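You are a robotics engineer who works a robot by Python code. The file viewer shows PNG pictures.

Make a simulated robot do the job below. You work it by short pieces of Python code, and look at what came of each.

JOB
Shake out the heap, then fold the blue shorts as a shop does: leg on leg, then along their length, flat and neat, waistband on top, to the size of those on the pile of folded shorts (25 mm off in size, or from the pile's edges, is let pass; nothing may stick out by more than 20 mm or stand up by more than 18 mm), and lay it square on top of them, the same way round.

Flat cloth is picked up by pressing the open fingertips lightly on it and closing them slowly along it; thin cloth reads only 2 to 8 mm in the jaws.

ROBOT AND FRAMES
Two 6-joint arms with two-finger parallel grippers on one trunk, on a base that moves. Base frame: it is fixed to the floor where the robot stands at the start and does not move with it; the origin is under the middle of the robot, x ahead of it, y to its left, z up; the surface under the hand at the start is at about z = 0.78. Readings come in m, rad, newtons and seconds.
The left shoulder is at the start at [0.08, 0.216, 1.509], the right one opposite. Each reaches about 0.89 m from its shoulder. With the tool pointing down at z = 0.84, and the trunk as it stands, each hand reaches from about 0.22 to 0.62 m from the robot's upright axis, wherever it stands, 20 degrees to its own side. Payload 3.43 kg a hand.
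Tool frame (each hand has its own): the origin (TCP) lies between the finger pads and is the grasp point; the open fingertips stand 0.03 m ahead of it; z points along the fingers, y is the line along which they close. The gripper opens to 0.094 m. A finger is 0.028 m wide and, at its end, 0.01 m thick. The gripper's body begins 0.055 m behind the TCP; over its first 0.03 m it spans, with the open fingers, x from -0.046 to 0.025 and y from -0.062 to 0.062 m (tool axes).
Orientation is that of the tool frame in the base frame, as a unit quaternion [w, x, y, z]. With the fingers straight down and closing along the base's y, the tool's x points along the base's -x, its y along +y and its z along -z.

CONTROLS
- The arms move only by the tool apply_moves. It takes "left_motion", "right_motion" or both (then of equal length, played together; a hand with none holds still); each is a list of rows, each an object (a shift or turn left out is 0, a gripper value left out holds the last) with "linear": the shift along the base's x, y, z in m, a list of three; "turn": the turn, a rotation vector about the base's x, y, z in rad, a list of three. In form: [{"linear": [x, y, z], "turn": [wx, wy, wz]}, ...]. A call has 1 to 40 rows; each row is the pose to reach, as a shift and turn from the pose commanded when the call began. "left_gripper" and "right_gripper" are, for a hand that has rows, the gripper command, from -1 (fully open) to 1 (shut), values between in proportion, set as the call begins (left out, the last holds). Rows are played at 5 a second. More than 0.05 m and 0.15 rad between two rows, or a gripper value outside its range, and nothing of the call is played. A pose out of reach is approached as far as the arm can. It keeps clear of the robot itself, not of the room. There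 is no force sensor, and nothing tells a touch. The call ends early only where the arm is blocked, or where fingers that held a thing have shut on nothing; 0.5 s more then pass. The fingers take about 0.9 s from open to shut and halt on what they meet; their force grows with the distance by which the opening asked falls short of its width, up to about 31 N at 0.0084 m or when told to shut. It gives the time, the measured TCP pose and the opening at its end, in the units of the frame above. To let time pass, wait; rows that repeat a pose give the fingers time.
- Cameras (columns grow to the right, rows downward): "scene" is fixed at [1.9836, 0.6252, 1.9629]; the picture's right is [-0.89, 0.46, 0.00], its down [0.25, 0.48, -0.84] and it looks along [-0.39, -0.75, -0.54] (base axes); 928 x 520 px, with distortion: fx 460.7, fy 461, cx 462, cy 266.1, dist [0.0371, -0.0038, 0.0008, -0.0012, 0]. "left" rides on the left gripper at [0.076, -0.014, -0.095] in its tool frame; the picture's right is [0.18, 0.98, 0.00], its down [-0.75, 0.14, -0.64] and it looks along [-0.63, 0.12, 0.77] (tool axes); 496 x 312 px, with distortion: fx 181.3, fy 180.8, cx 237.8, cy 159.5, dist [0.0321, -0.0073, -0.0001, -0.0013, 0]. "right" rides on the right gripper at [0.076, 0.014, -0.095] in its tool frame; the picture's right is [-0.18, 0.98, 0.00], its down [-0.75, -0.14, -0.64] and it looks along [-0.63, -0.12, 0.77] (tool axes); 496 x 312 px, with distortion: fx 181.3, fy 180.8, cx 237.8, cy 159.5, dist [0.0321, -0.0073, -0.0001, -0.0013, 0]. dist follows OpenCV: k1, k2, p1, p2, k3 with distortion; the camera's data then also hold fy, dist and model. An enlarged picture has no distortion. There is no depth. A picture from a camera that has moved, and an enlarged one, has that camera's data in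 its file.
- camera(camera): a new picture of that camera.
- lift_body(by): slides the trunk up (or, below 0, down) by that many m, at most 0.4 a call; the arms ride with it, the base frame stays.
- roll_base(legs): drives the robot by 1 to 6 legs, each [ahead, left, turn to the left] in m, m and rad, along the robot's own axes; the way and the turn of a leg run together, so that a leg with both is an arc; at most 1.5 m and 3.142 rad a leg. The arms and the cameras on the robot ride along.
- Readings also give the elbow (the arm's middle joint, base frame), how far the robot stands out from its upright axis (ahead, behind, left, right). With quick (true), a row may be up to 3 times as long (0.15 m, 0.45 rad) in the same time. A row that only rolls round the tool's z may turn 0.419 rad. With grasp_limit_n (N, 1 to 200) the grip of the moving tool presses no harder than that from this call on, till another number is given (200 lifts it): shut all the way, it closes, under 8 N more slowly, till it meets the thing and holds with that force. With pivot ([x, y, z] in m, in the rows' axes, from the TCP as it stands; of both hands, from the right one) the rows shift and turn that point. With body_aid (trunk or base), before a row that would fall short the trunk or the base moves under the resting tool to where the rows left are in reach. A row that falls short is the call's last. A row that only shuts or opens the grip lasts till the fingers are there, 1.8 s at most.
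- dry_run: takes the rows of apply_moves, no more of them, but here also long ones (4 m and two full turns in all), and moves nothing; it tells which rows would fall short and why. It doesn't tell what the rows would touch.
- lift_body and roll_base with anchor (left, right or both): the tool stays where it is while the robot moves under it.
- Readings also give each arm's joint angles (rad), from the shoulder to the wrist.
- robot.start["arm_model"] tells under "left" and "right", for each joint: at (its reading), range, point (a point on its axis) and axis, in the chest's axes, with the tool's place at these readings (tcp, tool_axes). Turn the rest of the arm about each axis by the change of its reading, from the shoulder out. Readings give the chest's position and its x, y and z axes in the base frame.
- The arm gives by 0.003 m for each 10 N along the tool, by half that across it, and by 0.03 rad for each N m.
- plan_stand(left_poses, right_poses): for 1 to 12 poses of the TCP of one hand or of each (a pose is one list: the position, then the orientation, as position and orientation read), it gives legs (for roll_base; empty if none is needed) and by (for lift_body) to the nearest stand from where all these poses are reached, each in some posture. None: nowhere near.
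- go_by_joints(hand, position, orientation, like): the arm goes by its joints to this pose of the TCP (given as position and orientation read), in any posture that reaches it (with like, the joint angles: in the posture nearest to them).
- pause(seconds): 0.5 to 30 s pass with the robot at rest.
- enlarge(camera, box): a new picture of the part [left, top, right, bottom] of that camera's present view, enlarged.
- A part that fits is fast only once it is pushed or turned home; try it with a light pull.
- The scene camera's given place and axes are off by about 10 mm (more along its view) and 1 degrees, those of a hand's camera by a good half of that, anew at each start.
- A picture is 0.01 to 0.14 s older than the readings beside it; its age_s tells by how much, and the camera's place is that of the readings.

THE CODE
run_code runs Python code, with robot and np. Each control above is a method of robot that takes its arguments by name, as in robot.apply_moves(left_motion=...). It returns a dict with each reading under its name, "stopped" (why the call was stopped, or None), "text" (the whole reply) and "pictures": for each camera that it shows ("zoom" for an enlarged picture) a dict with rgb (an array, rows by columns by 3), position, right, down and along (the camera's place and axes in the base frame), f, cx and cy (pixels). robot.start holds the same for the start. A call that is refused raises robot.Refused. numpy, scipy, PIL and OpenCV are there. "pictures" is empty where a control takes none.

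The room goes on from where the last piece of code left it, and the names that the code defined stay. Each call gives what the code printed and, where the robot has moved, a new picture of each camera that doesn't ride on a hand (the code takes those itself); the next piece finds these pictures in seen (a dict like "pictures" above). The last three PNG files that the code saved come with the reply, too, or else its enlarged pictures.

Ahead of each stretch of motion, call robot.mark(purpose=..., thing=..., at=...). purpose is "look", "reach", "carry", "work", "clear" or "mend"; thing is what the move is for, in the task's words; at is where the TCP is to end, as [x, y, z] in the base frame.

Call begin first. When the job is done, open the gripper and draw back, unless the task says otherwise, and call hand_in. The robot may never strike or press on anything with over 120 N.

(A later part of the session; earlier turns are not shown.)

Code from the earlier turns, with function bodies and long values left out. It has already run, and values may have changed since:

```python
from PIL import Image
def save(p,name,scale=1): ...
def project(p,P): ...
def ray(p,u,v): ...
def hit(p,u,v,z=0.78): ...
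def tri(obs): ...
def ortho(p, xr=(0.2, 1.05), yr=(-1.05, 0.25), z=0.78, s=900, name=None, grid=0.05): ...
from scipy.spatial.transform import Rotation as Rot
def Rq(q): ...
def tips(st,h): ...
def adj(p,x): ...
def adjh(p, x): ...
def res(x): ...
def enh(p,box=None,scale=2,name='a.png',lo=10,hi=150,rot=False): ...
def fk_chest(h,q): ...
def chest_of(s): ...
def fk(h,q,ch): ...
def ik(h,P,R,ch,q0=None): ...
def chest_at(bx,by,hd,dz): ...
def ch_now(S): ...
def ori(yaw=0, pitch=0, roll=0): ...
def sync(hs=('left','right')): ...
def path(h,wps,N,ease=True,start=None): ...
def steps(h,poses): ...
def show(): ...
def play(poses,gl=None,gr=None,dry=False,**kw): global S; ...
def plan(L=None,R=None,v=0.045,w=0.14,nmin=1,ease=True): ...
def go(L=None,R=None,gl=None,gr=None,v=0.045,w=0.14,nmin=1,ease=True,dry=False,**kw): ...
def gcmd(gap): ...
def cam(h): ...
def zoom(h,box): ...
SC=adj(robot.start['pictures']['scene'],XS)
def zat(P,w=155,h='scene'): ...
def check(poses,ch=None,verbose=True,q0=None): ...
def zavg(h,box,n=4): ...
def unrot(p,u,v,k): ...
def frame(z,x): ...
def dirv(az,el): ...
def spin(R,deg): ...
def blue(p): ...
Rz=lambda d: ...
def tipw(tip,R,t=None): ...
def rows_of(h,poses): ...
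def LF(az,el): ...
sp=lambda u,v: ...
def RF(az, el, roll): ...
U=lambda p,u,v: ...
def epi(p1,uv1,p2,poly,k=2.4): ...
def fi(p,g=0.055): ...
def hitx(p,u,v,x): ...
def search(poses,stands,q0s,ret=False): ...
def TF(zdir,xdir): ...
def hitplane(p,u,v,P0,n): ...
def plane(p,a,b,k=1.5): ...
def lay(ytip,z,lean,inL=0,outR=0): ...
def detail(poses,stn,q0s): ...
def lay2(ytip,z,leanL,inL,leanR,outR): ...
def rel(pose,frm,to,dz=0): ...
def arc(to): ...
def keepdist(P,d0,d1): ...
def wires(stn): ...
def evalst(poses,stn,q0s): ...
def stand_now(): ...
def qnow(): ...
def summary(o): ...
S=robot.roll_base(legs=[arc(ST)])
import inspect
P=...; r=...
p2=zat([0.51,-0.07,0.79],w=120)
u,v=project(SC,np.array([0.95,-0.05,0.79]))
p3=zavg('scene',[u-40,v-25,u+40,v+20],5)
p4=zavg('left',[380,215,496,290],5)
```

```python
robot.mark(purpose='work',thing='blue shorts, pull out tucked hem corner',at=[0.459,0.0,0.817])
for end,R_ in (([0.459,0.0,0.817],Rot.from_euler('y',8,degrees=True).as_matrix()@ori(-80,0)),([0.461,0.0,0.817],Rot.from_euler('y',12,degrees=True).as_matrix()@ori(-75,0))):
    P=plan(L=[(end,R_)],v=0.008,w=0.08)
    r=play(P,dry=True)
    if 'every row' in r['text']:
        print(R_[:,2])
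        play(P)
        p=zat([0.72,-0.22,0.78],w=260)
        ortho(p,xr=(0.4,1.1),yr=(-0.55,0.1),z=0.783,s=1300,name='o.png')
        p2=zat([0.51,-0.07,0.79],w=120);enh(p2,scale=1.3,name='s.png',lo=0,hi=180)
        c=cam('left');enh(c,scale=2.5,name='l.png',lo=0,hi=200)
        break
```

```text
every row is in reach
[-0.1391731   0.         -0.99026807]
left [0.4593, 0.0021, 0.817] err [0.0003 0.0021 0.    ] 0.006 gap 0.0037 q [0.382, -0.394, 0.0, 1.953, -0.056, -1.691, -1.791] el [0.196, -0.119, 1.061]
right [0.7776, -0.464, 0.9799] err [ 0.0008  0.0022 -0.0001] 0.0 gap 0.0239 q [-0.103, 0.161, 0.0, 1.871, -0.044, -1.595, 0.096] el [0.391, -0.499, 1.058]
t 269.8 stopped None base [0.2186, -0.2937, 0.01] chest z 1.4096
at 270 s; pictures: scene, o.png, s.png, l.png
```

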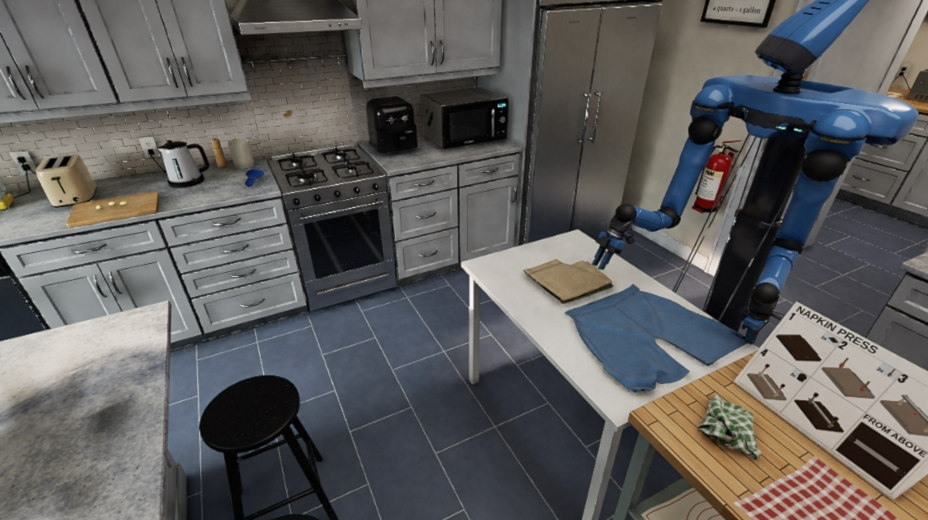

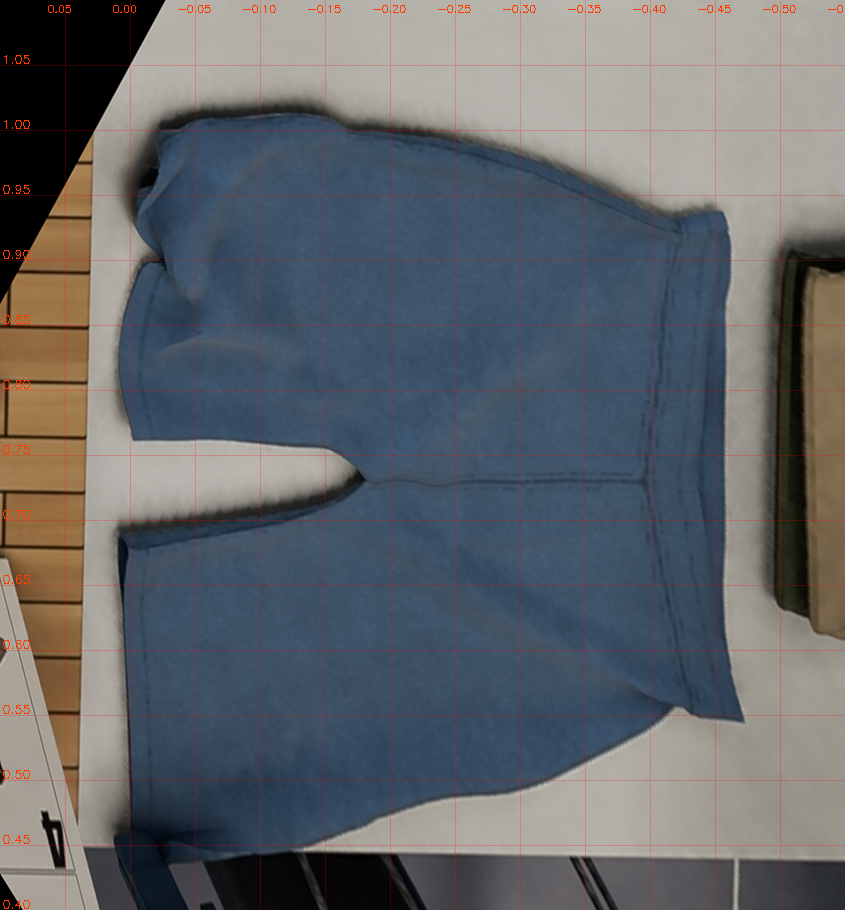

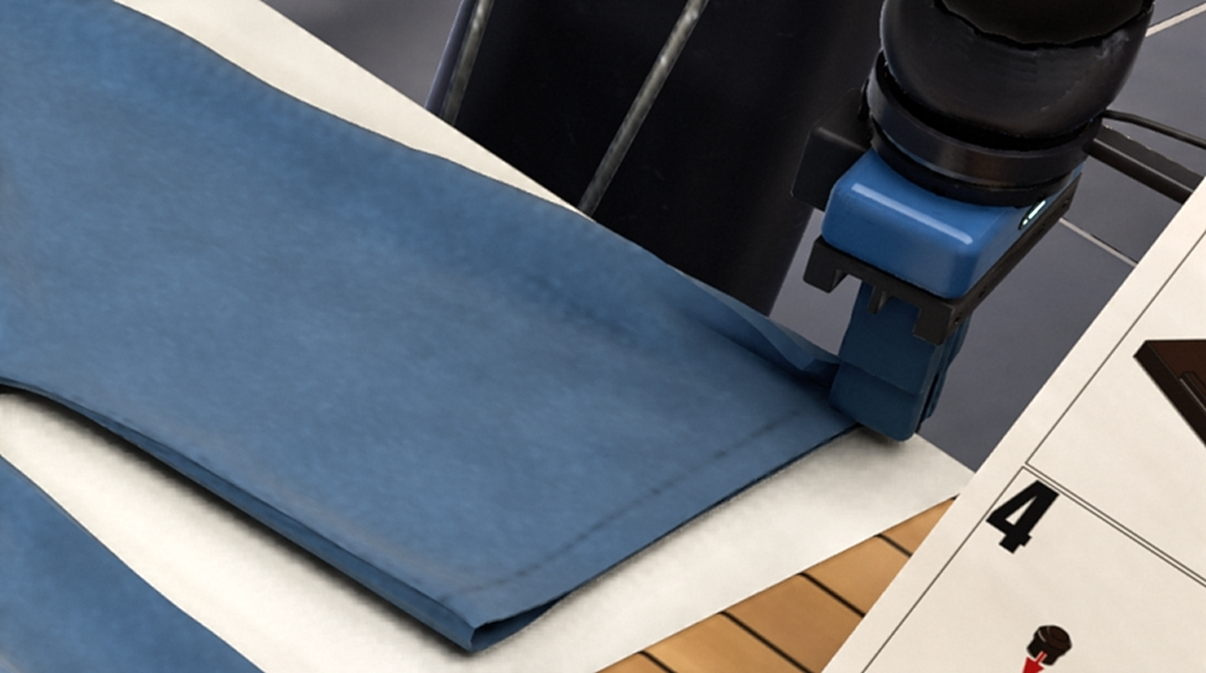

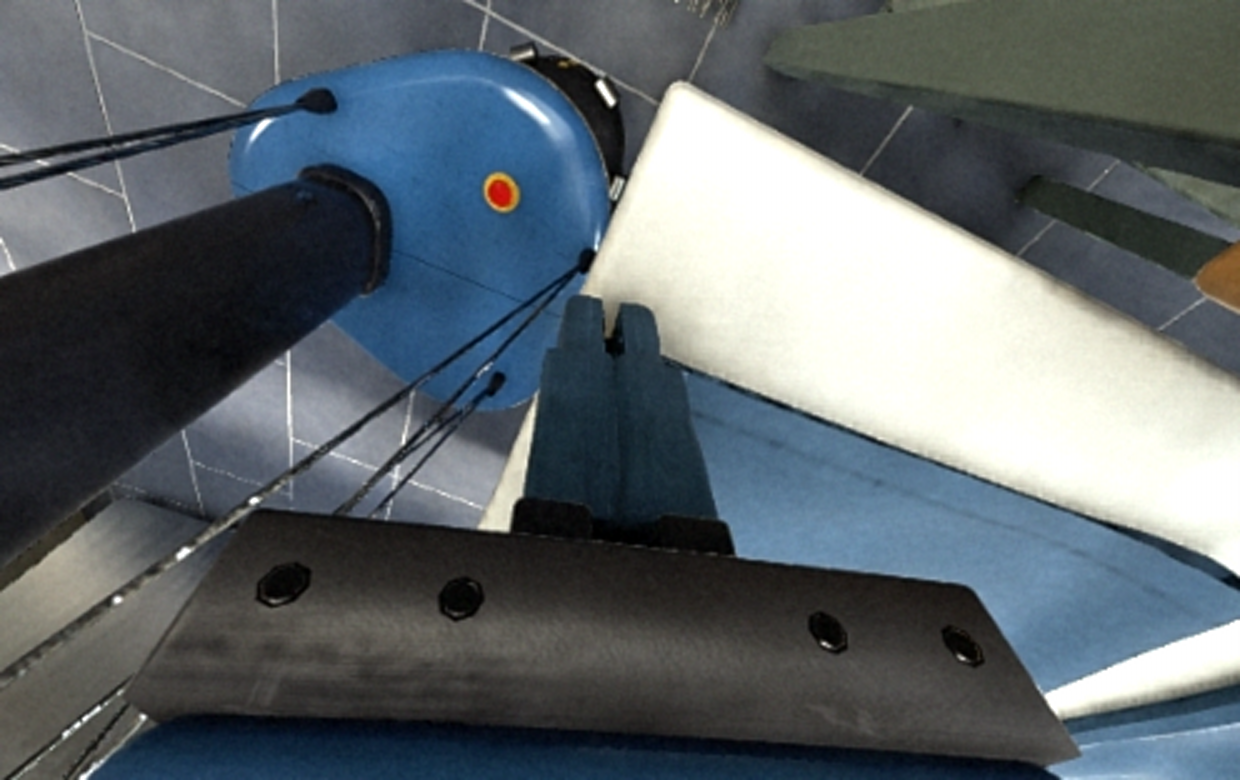

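```python
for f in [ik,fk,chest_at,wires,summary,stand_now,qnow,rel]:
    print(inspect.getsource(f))
print(robot.start['arm_model']['left'])
print(S.keys())
```

```text
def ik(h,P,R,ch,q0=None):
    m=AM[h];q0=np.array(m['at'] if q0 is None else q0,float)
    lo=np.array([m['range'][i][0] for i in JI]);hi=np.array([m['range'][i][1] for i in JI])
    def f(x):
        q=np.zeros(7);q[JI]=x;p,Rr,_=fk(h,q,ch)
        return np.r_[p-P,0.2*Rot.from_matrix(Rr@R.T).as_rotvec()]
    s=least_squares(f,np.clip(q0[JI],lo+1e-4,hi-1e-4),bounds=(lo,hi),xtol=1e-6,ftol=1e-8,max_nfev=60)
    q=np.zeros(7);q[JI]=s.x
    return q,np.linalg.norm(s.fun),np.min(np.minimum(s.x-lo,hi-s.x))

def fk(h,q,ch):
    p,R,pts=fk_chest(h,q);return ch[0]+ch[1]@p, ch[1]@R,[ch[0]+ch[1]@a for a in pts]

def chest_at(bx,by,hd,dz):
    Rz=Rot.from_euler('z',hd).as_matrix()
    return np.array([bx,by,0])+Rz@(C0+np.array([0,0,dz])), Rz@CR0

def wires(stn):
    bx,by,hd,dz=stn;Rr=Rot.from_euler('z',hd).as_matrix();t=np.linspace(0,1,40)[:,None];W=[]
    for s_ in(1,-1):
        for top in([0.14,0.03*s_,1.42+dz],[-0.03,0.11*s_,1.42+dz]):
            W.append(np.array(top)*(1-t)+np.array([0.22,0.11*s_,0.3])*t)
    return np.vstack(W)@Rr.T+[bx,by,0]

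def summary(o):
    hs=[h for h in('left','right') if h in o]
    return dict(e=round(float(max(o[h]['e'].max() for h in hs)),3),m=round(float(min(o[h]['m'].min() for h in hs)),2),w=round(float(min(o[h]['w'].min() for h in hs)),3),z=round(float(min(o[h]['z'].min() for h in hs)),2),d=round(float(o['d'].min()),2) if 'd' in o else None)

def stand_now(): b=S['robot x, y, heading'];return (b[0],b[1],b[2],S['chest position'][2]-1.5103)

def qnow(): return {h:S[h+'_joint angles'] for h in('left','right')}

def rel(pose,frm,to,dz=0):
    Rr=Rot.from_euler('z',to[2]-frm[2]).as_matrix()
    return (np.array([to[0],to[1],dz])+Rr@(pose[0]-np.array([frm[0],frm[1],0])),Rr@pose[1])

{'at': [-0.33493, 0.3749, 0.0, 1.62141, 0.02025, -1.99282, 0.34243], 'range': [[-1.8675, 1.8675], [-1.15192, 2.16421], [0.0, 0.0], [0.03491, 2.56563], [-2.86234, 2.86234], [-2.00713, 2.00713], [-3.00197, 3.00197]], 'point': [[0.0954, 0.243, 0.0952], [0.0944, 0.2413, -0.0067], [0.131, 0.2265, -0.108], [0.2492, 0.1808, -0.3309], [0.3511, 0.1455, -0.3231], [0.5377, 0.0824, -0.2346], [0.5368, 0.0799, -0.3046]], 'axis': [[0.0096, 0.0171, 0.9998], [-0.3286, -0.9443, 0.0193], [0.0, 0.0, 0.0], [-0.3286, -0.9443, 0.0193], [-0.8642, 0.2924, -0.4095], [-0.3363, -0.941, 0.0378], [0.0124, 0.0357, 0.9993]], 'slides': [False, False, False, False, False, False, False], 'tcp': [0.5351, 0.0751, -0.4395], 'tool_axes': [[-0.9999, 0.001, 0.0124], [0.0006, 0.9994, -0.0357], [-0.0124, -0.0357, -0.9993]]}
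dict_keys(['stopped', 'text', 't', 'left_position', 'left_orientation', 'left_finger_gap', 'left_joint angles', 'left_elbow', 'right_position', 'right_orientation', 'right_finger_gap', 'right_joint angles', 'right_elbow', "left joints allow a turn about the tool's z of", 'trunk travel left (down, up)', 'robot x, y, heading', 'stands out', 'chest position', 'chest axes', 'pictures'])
at 270 s; pictures: none, as the robot has not moved
```

```python
def Ry(d): return Rot.from_euler('y',-d,degrees=True).as_matrix()   # + : fingers lean to +x
def Rx(d): return Rot.from_euler('x',d,degrees=True).as_matrix()    # + : fingers lean to +y
print(S['trunk travel left (down, up)'],S['stands out'])
for stn in [(0.228,-0.294,0.0,-0.3),(0.228,-0.294,0,-0.4),(0.225,-0.294,-0.2,-0.3),(0.225,-0.294,-0.2,-0.38),(0.225,-0.30,-0.1,-0.35)]:
    print(stn)
    for h,tip,yw in(('left',[1.02,-0.015,0.782],-90),('left',[0.98,-0.015,0.782],-90),('right',[0.92,-0.44,0.782],90)):
        row=[]
        for pt in(0,10,20,30,40):
            R_=Ry(pt)@ori(yw,0);p_,_=tipw(tip,R_)
            q0=np.array(S[h+'_joint angles']);q0[6]=-1.5 if yw<0 else 1.5
            q,e,m=ik(h,p_,R_,chest_at(*stn),q0);el=fk(h,q,chest_at(*stn))[2][3]
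            row.append('%d: e%.3f q3 %.2f q5 %.2f elz %.2f'%(pt,e,q[3],q[5],el[2]))
        print(' ',h,tip[0],' | '.join(row))
```

```text
[-0.741, 0.099] [0.59, 0.4, 0.4, 0.38]
(0.228, -0.294, 0.0, -0.3)
  left 1.02 0: e0.040 q3 0.22 q5 -1.27 elz 1.11 | 10: e0.013 q3 0.22 q5 -1.18 elz 1.11 | 20: e0.000 q3 0.66 q5 -1.26 elz 1.03 | 30: e0.000 q3 0.96 q5 -1.20 elz 0.97 | 40: e0.000 q3 1.12 q5 -1.06 elz 0.94
  left 0.98 0: e0.013 q3 0.22 q5 -1.36 elz 1.11 | 10: e0.000 q3 0.71 q5 -1.48 elz 1.03 | 20: e0.000 q3 1.02 q5 -1.44 elz 0.97 | 30: e0.000 q3 1.22 q5 -1.32 elz 0.94 | 40: e0.000 q3 1.34 q5 -1.16 elz 0.91
  right 0.92 0: e0.000 q3 0.90 q5 -1.75 elz 1.00 | 10: e0.000 q3 1.17 q5 -1.70 elz 0.95 | 20: e0.000 q3 1.37 q5 -1.59 elz 0.92 | 30: e0.000 q3 1.51 q5 -1.44 elz 0.90 | 40: e0.000 q3 1.60 q5 -1.26 elz 0.88
(0.228, -0.294, 0, -0.4)
  left 1.02 0: e0.026 q3 0.22 q5 -1.46 elz 1.06 | 10: e0.000 q3 0.41 q5 -1.48 elz 1.03 | 20: e0.000 q3 0.91 q5 -1.54 elz 0.94 | 30: e0.000 q3 1.16 q5 -1.47 elz 0.89 | 40: e0.000 q3 1.32 q5 -1.33 elz 0.86
  left 0.98 0: e0.000 q3 0.40 q5 -1.65 elz 1.03 | 10: e0.000 q3 0.93 q5 -1.74 elz 0.94 | 20: e0.000 q3 1.20 q5 -1.69 elz 0.89 | 30: e0.000 q3 1.38 q5 -1.58 elz 0.86 | 40: e0.000 q3 1.52 q5 -1.42 elz 0.83
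  right 0.92 0: e0.000 q3 1.07 q5 -2.00 elz 0.92 | 10: e0.000 q3 1.32 q5 -1.94 elz 0.88 | 20: e0.000 q3 1.51 q5 -1.84 elz 0.85 | 30: e0.000 q3 1.66 q5 -1.70 elz 0.82 | 40: e0.000 q3 1.77 q5 -1.53 elz 0.80
(0.225, -0.294, -0.2, -0.3)
  left 1.02 0: e0.015 q3 0.22 q5 -1.35 elz 1.11 | 10: e0.000 q3 0.66 q5 -1.45 elz 1.03 | 20: e0.000 q3 0.99 q5 -1.42 elz 0.98 | 30: e0.000 q3 1.19 q5 -1.31 elz 0.94 | 40: e0.000 q3 1.32 q5 -1.15 elz 0.91
  left 0.98 0: e0.000 q3 0.66 q5 -1.63 elz 1.03 | 10: e0.000 q3 1.02 q5 -1.63 elz 0.98 | 20: e0.000 q3 1.24 q5 -1.54 elz 0.94 | 30: e0.000 q3 1.40 q5 -1.40 elz 0.91 | 40: e0.000 q3 1.50 q5 -1.22 elz 0.89
  right 0.92 0: e0.054 q3 0.03 q5 1.27 elz 1.13 | 10: e0.049 q3 0.03 q5 1.18 elz 1.13 | 20: e0.058 q3 0.03 q5 1.08 elz 1.12 | 30: e0.033 q3 1.25 q5 1.33 elz 0.93 | 40: e0.024 q3 1.37 q5 1.16 elz 0.90
(0.225, -0.294, -0.2, -0.38)
  left 1.02 0: e0.003 q3 0.22 q5 -1.51 elz 1.07 | 10: e0.000 q3 0.86 q5 -1.68 elz 0.96 | 20: e0.000 q3 1.14 q5 -1.63 elz 0.91 | 30: e0.000 q3 1.34 q5 -1.52 elz 0.88 | 40: e0.000 q3 1.47 q5 -1.36 elz 0.85
  left 0.98 0: e0.000 q3 0.86 q5 -1.86 elz 0.96 | 10: e0.000 q3 1.16 q5 -1.83 elz 0.91 | 20: e0.000 q3 1.37 q5 -1.74 elz 0.88 | 30: e0.000 q3 1.53 q5 -1.61 elz 0.85 | 40: e0.000 q3 1.65 q5 -1.44 elz 0.82
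  right 0.92 0: e0.350 q3 1.24 q5 -2.01 elz 0.92 | 10: e0.058 q3 0.03 q5 1.35 elz 1.09 | 20: e0.072 q3 0.03 q5 1.27 elz 1.09 | 30: e0.034 q3 1.39 q5 1.54 elz 0.86 | 40: e0.027 q3 1.52 q5 1.38 elz 0.84
(0.225, -0.3, -0.1, -0.35)
  left 1.02 0: e0.020 q3 0.22 q5 -1.41 elz 1.08 | 10: e0.000 q3 0.57 q5 -1.48 elz 1.02 | 20: e0.000 q3 0.96 q5 -1.49 elz 0.96 | 30: e0.000 q3 1.18 q5 -1.39 elz 0.91 | 40: e0.000 q3 1.32 q5 -1.24 elz 0.88
  left 0.98 0: e0.000 q3 0.57 q5 -1.66 elz 1.02 | 10: e0.000 q3 0.98 q5 -1.69 elz 0.96 | 20: e0.000 q3 1.23 q5 -1.62 elz 0.92 | 30: e0.000 q3 1.40 q5 -1.49 elz 0.88 | 40: e0.000 q3 1.52 q5 -1.33 elz 0.86
  right 0.92 0: e0.000 q3 0.78 q5 -1.77 elz 0.99 | 10: e0.000 q3 1.10 q5 -1.75 elz 0.94 | 20: e0.000 q3 1.32 q5 -1.66 elz 0.90 | 30: e0.000 q3 1.48 q5 -1.53 elz 0.87 | 40: e0.000 q3 1.59 q5 -1.36 elz 0.85
at 270 s; pictures: none, as the robot has not moved
```

```python
Rv=Ry(10)@ori(-90,0)
P1=plan(L=[([0.457,0.004,0.822],None,0.5),([0.456,0.010,0.85],None,1.0)],nmin=4,ease=False)
r=play(P1,dry=True)
robot.mark(purpose='clear',thing='blue shorts, near hem corner',at=[0.456,0.01,0.85])
if 'every row' in r['text']:
    play(P1,gl=gcmd(0.035))
    p2=zat([0.51,-0.07,0.79],w=120);enh(p2,scale=1.3,name='s.png',lo=0,hi=180)
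    c=cam('left');enh(c,scale=2.5,name='l.png',lo=0,hi=200)
```

```text
left hand would fall short: row 3, 4 (row 3: the arm would meet the robot's body; short by 0.011 m and 0.0 rad; no clear posture reaches the last pose from here; it does with the base 0.071 m ahead and 0.071 to the left; it does with the tool turned by [0.157, 0.209, -0.017] rad about the base axes; with body_aid the robot looks for a place from which the rows are in reach)
at 270 s; pictures: scene
```

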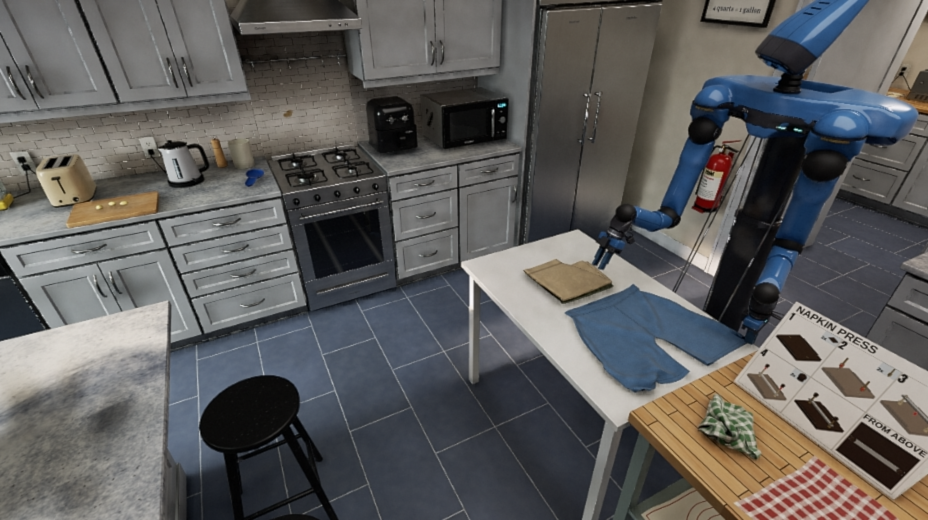

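```python
for e_,ln in(([0.462,0.003,0.85],-18),([0.468,0.002,0.85],-22)):
    P1=plan(L=[([0.459,0.001,0.819],None,0.4),(e_,Ry(ln)@ori(-80,0),1.0)],nmin=5,ease=False)
    r=play(P1,dry=True)
    if 'every row' in r['text']:
        robot.mark(purpose='clear',thing='blue shorts, near hem corner',at=e_)
        play(P1,gl=gcmd(0.035))
        p2=zat([0.51,-0.07,0.79],w=120);enh(p2,scale=1.3,name='s.png',lo=0,hi=180)
        c=cam('left');enh(c,scale=2.5,name='l.png',lo=0,hi=200)
        break
```

```text
every row is in reach
left [0.4627, 0.0048, 0.8493] err [ 0.0007  0.0018 -0.0007] 0.004 gap 0.0347 q [0.337, -0.298, 0.0, 1.96, -0.11, -1.958, -1.772] el [0.226, -0.103, 1.053]
right [0.7773, -0.464, 0.98] err [0.0005 0.0022 0.    ] 0.0 gap 0.0239 q [-0.103, 0.161, 0.0, 1.871, -0.044, -1.595, 0.096] el [0.391, -0.499, 1.058]
t 271.8 stopped None base [0.2186, -0.2937, 0.01] chest z 1.4096
at 272 s; pictures: scene, s.png, l.png
```

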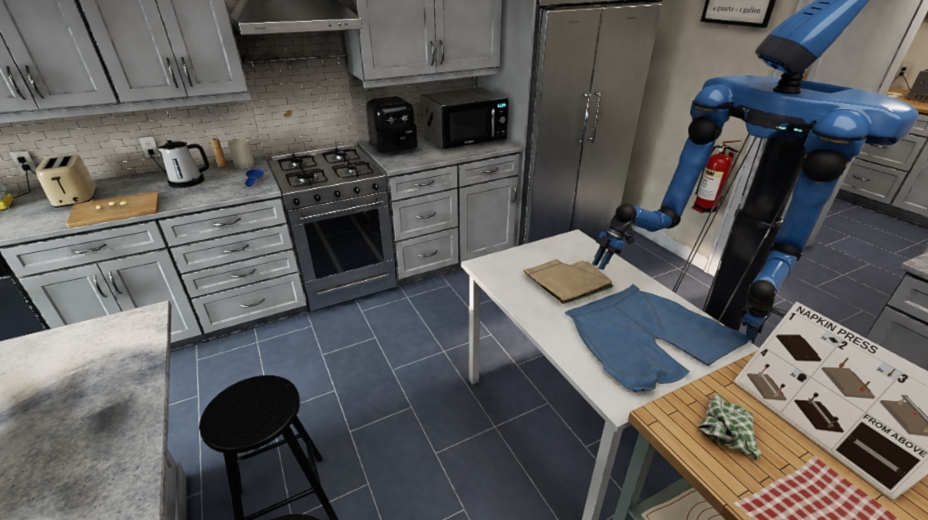

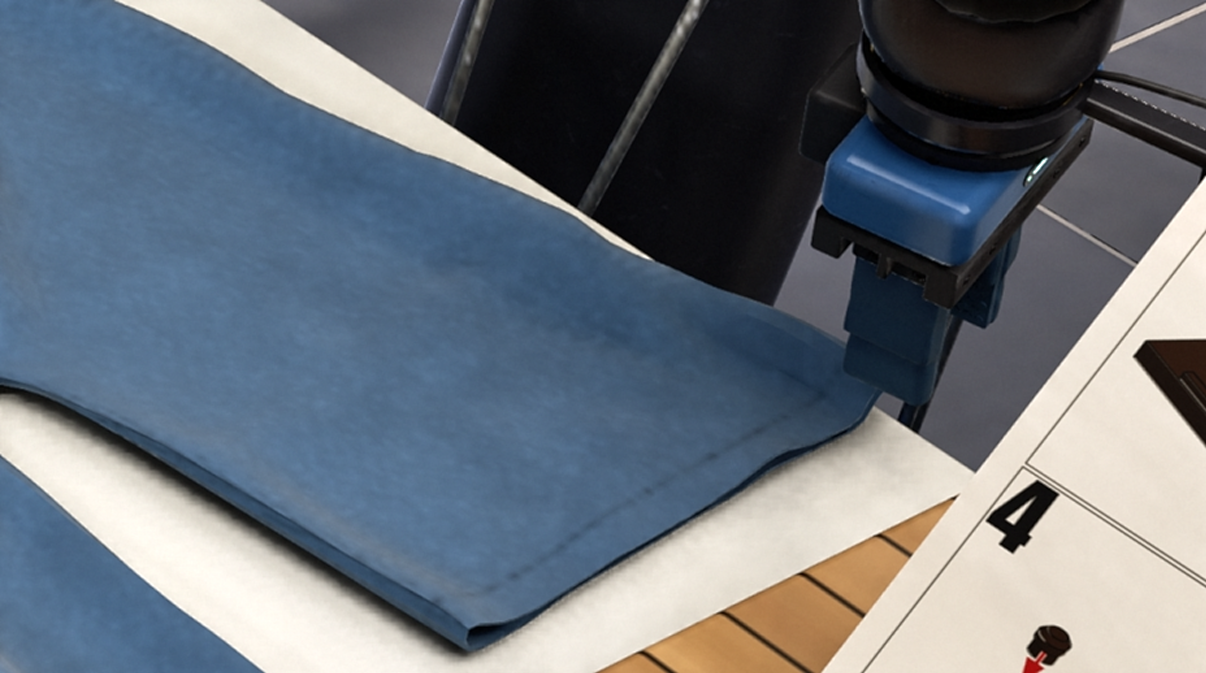

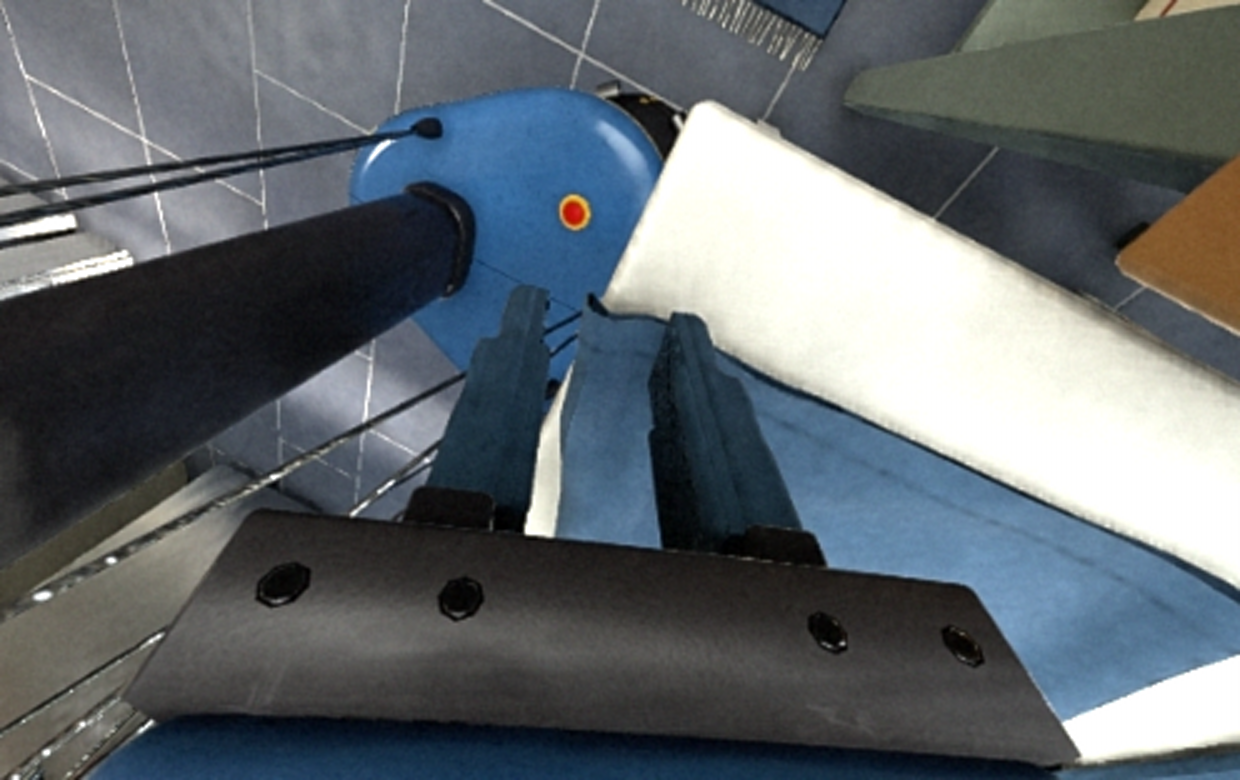

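```python
P1=plan(L=[([0.49,-0.03,0.88],Ry(-12)@ori(-80,0)),([0.60,-0.09,0.98],Ry(0)@ori(-85,0)),([0.80,-0.07,1.09],Ry(12)@ori(-90,0)),([0.945,-0.005,1.10],Ry(20)@ori(-90,0))],
        R=[([0.89,-0.445,1.11],Ry(8)@ori(90,0))],v=0.048)
check(P1);print(summary(evalst(P1,stand_now(),qnow())))
r=play(P1,dry=True)
```

```text
left N 17 err 0.0355 margin 0.00 dq 0.13 qmin [-0.05 -0.32  0.    1.26 -0.08 -2.01 -1.7 ] qmax [ 0.27  0.79  0.    2.23  0.04 -1.7  -1.43] elbow zmin 1.04
right N 17 err 0.0000 margin 0.00 dq 0.11 qmin [-0.1   0.17  0.    1.38 -0.03 -2.01 -1.47] qmax [-0.07  0.76  0.    1.88  0.04 -1.62  0.03] elbow zmin 1.06
{'e': 0.035, 'm': 0.0, 'w': 0.088, 'z': 1.04, 'd': 0.38}
left hand would fall short: row 4, 5, 6, 7, 8, 9, 10, 11, 12, 13, 14, 15 (row 4: joint 5 at its end (1 is at the shoulder); short by 0.026 m and 0.035 rad; another posture of the arm reaches the last pose; with body_aid the robot looks for a place from which the rows are in reach)
at 272 s; pictures: scene
```

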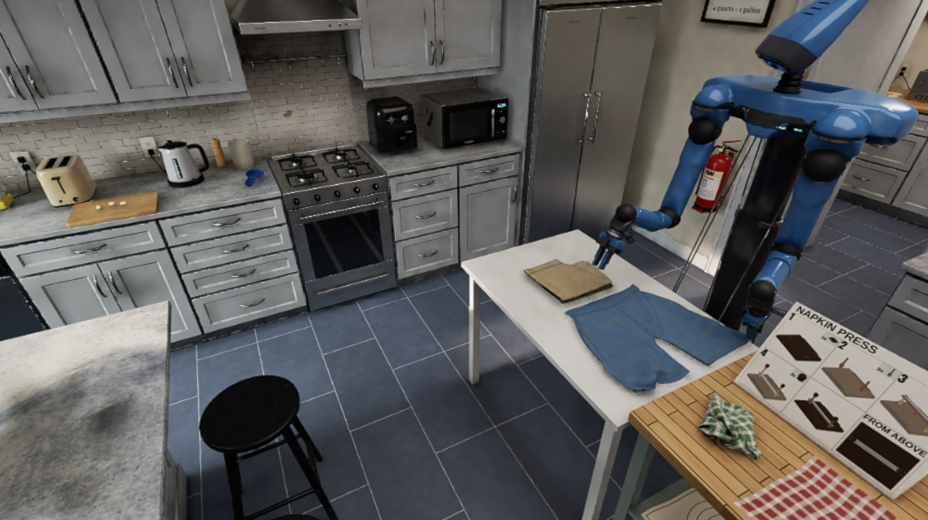

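```python
P1=plan(L=[([0.505,-0.03,0.87],Ry(-8)@ori(-80,0)),([0.62,-0.09,0.93],Ry(8)@ori(-85,0)),([0.82,-0.07,1.03],Ry(18)@ori(-90,0)),([0.945,-0.005,1.10],Ry(20)@ori(-90,0))],
        R=[([0.89,-0.445,1.11],Ry(12)@ori(90,0))],v=0.048)
check(P1);print(summary(evalst(P1,stand_now(),qnow())))
r=play(P1,dry=True)
if 'every row' in r['text']:
    robot.mark(purpose='reach',thing='blue shorts, far hem and far waist corner',at=[0.945,-0.005,0.91])
    play(P1,gl=gcmd(0.05),gr=gcmd(0.05))
    S=robot.lift_body(by=-0.19);sync();show()
    c=cam('left');enh(c,scale=2.5,name='l.png',lo=0,hi=200,rot=False);cL=c
    c=cam('right');enh(c,scale=2.5,name='r.png',lo=0,hi=200,rot=False);cR=c
```

```text
left N 16 err 0.0000 margin 0.07 dq 0.11 qmin [-0.05 -0.32  0.    1.26 -0.07 -1.94 -1.7 ] qmax [ 0.27  0.79  0.    2.11  0.04 -1.7  -1.44] elbow zmin 1.04
right N 16 err 0.0000 margin 0.04 dq 0.12 qmin [-0.11  0.17  0.    1.45 -0.03 -1.97 -1.47] qmax [-0.08  0.72  0.    1.88  0.02 -1.62  0.03] elbow zmin 1.06
{'e': 0.0, 'm': 0.04, 'w': 0.088, 'z': 1.04, 'd': 0.38}
every row is in reach
left [0.9459, -0.0035, 1.0988] err [ 0.0009  0.0015 -0.0012] 0.004 gap 0.0496 q [0.119, 0.805, 0.0, 1.225, 0.045, -1.686, -1.686] el [0.577, -0.042, 1.185]
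right [0.8906, -0.4437, 1.1098] err [ 0.0006  0.0013 -0.0002] 0.002 gap 0.0499 q [-0.108, 0.731, 0.0, 1.429, -0.024, -1.953, -1.461] el [0.565, -0.478, 1.165]
t 276.1 stopped None base [0.2186, -0.2937, 0.01] chest z 1.4096
left [0.9451, -0.0042, 0.9097] err [0. 0. 0.] 0.0 gap 0.0496 q [0.117, 0.803, 0.0, 1.227, 0.045, -1.686, -1.686] el [0.577, -0.042, 0.9949]
right [0.89, -0.4438, 0.9203] err [0. 0. 0.] 0.0 gap 0.0499 q [-0.108, 0.731, 0.0, 1.429, -0.024, -1.953, -1.461] el [0.565, -0.478, 0.975]
t 278.9 stopped None base [0.2186, -0.2937, 0.01] chest z 1.2201
at 279 s; pictures: scene, l.png, r.png
```

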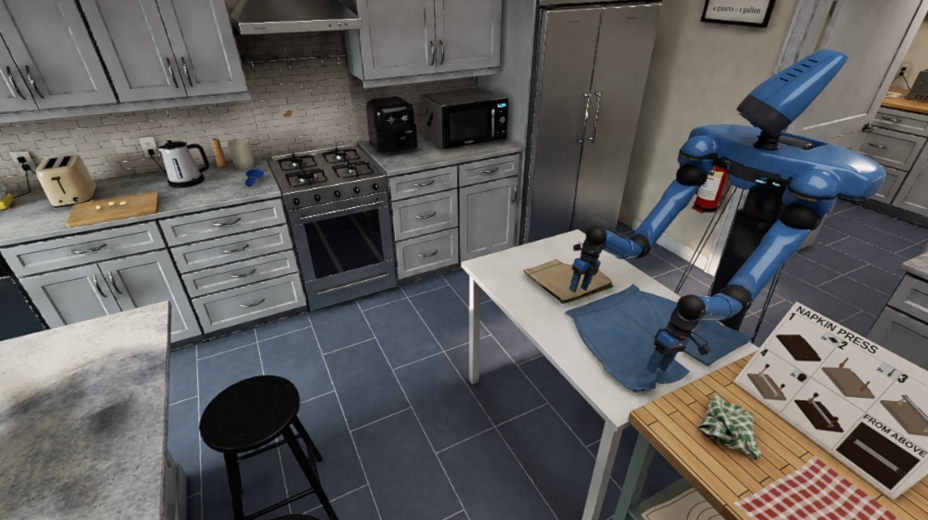

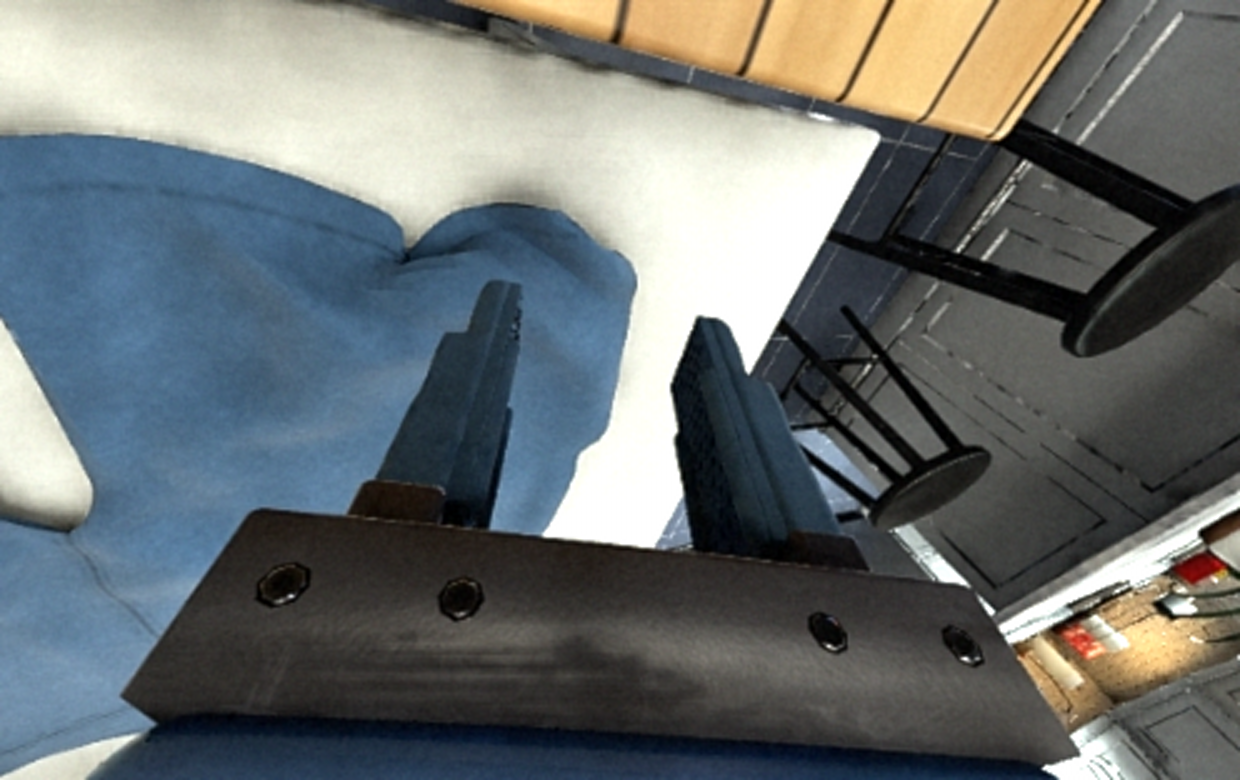

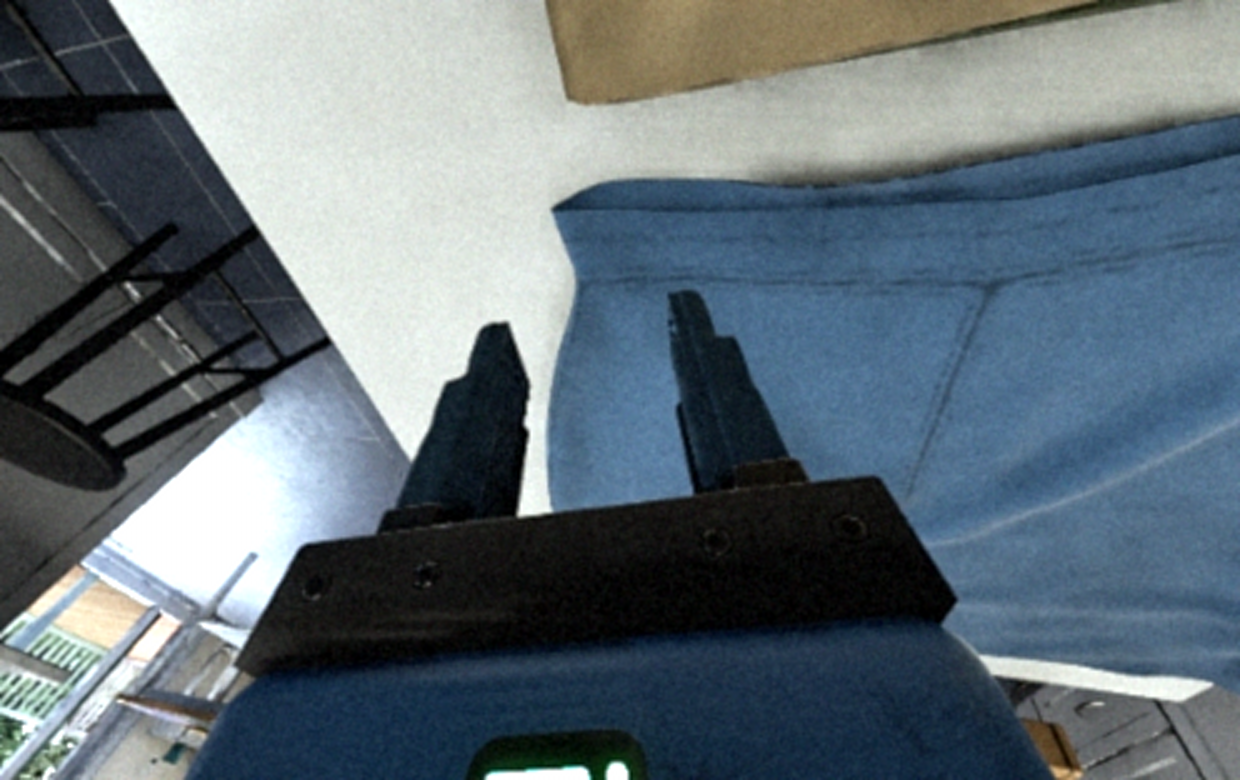

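```python
pL=zavg('left',[140,60,280,148],6);enh(pL,scale=2.5,name='l.png',lo=10,hi=170)
u,v=project(SC,np.array([0.97,-0.02,0.79]))
pS=zavg('scene',[u-28,v-17,u+28,v+14],6);enh(pS,scale=1.3,name='f.png',lo=0,hi=110)
ortho(cL,xr=(0.72,1.1),yr=(-0.22,0.08),z=0.79,s=2500,name='o.png',grid=0.02)
```

```text
at 279 s; pictures: l.png, f.png, o.png
```

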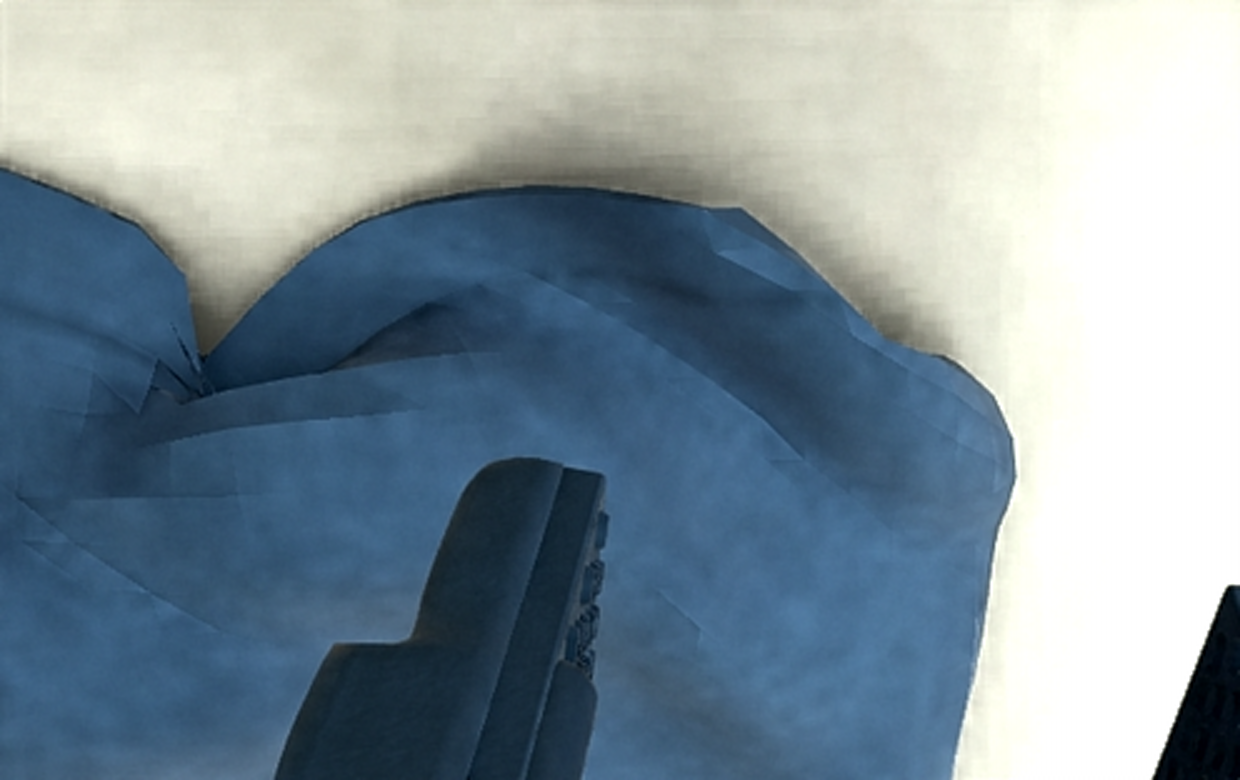

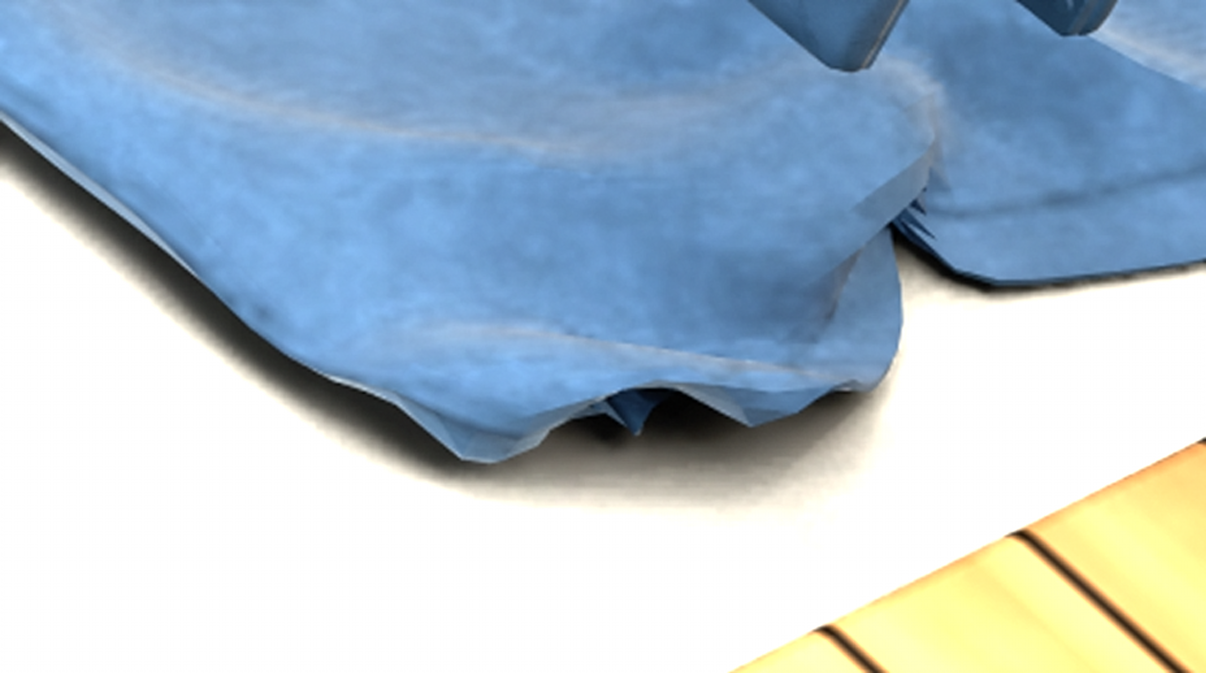

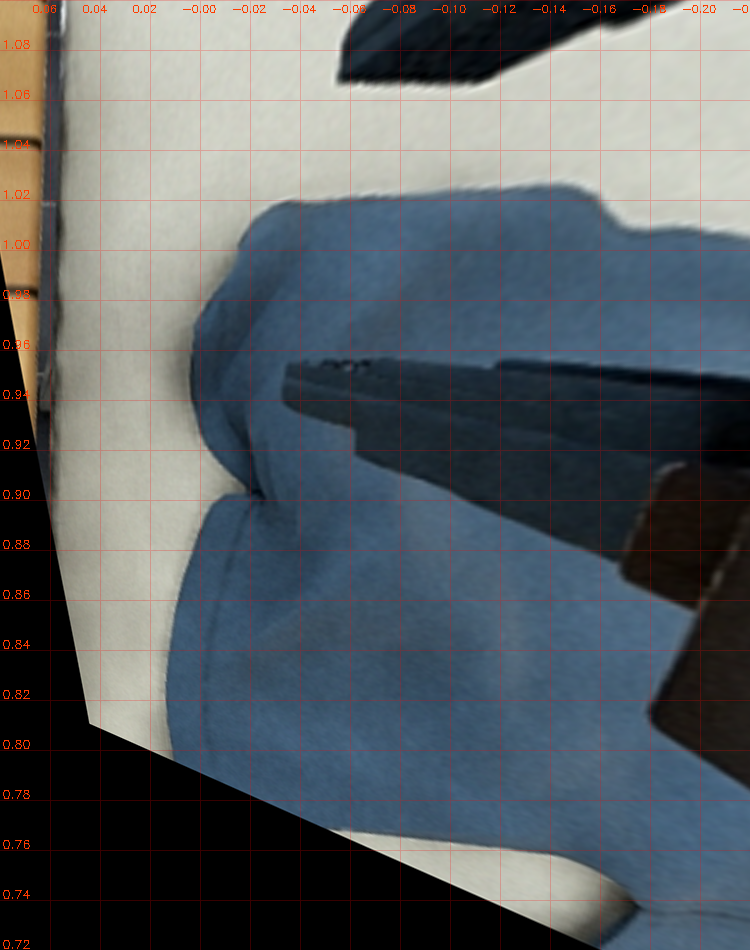

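```python
ortho(cR,xr=(0.6,1.0),yr=(-0.56,-0.26),z=0.786,s=2500,name='o.png',grid=0.02)
p=zat([0.9,-0.42,0.79],w=90);enh(p,scale=1.3,name='s.png',lo=0,hi=170);pW=p
for stn in [(0.2186,-0.294,-0.16,-0.29),(0.2186,-0.294,-0.2,-0.29),(0.225,-0.294,-0.2,-0.29),(0.225,-0.294,-0.24,-0.29)]:
    print(stn)
    for h,tip,yw in(('left',[1.003,-0.09,0.782],-90),('right',[0.917,-0.436,0.782],90)):
        row=[]
        for pt in(0,4,8,12):
            R_=Ry(pt)@ori(yw,0);p_,_=tipw(tip,R_)
            q0=np.array(S[h+'_joint angles'])
            q,e,m=ik(h,p_,R_,chest_at(*stn),q0);el=fk(h,q,chest_at(*stn))[2][3]
            row.append('%d: e%.3f q3 %.2f q5 %.2f'%(pt,e,q[3],q[5]))
        print(' ',h,tip[0],' | '.join(row))
```

```text
(0.2186, -0.294, -0.16, -0.29)
  left 1.003 0: e0.012 q3 0.22 q5 -1.35 | 4: e0.001 q3 0.22 q5 -1.31 | 8: e0.000 q3 0.62 q5 -1.45 | 12: e0.000 q3 0.80 q5 -1.47
  right 0.917 0: e0.004 q3 0.22 q5 -1.38 | 4: e0.000 q3 0.57 q5 -1.50 | 8: e0.000 q3 0.76 q5 -1.52 | 12: e0.000 q3 0.90 q5 -1.52
(0.2186, -0.294, -0.2, -0.29)
  left 1.003 0: e0.007 q3 0.22 q5 -1.37 | 4: e0.000 q3 0.49 q5 -1.46 | 8: e0.000 q3 0.72 q5 -1.50 | 12: e0.000 q3 0.87 q5 -1.50
  right 0.917 0: e0.010 q3 0.22 q5 -1.36 | 4: e0.000 q3 0.35 q5 -1.39 | 8: e0.000 q3 0.66 q5 -1.47 | 12: e0.000 q3 0.82 q5 -1.48
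(0.225, -0.294, -0.2, -0.29)
  left 1.003 0: e0.002 q3 0.22 q5 -1.38 | 4: e0.000 q3 0.60 q5 -1.52 | 8: e0.000 q3 0.79 q5 -1.54 | 12: e0.000 q3 0.92 q5 -1.53
  right 0.917 0: e0.006 q3 0.22 q5 -1.37 | 4: e0.000 q3 0.52 q5 -1.47 | 8: e0.000 q3 0.73 q5 -1.51 | 12: e0.000 q3 0.88 q5 -1.51
(0.225, -0.294, -0.24, -0.29)
  left 1.003 0: e0.000 q3 0.44 q5 -1.51 | 4: e0.000 q3 0.70 q5 -1.57 | 8: e0.000 q3 0.86 q5 -1.57 | 12: e0.000 q3 0.98 q5 -1.55
  right 0.917 0: e0.012 q3 0.22 q5 -1.35 | 4: e0.001 q3 0.22 q5 -1.31 | 8: e0.000 q3 0.62 q5 -1.45 | 12: e0.000 q3 0.79 q5 -1.47
at 279 s; pictures: o.png, s.png
```

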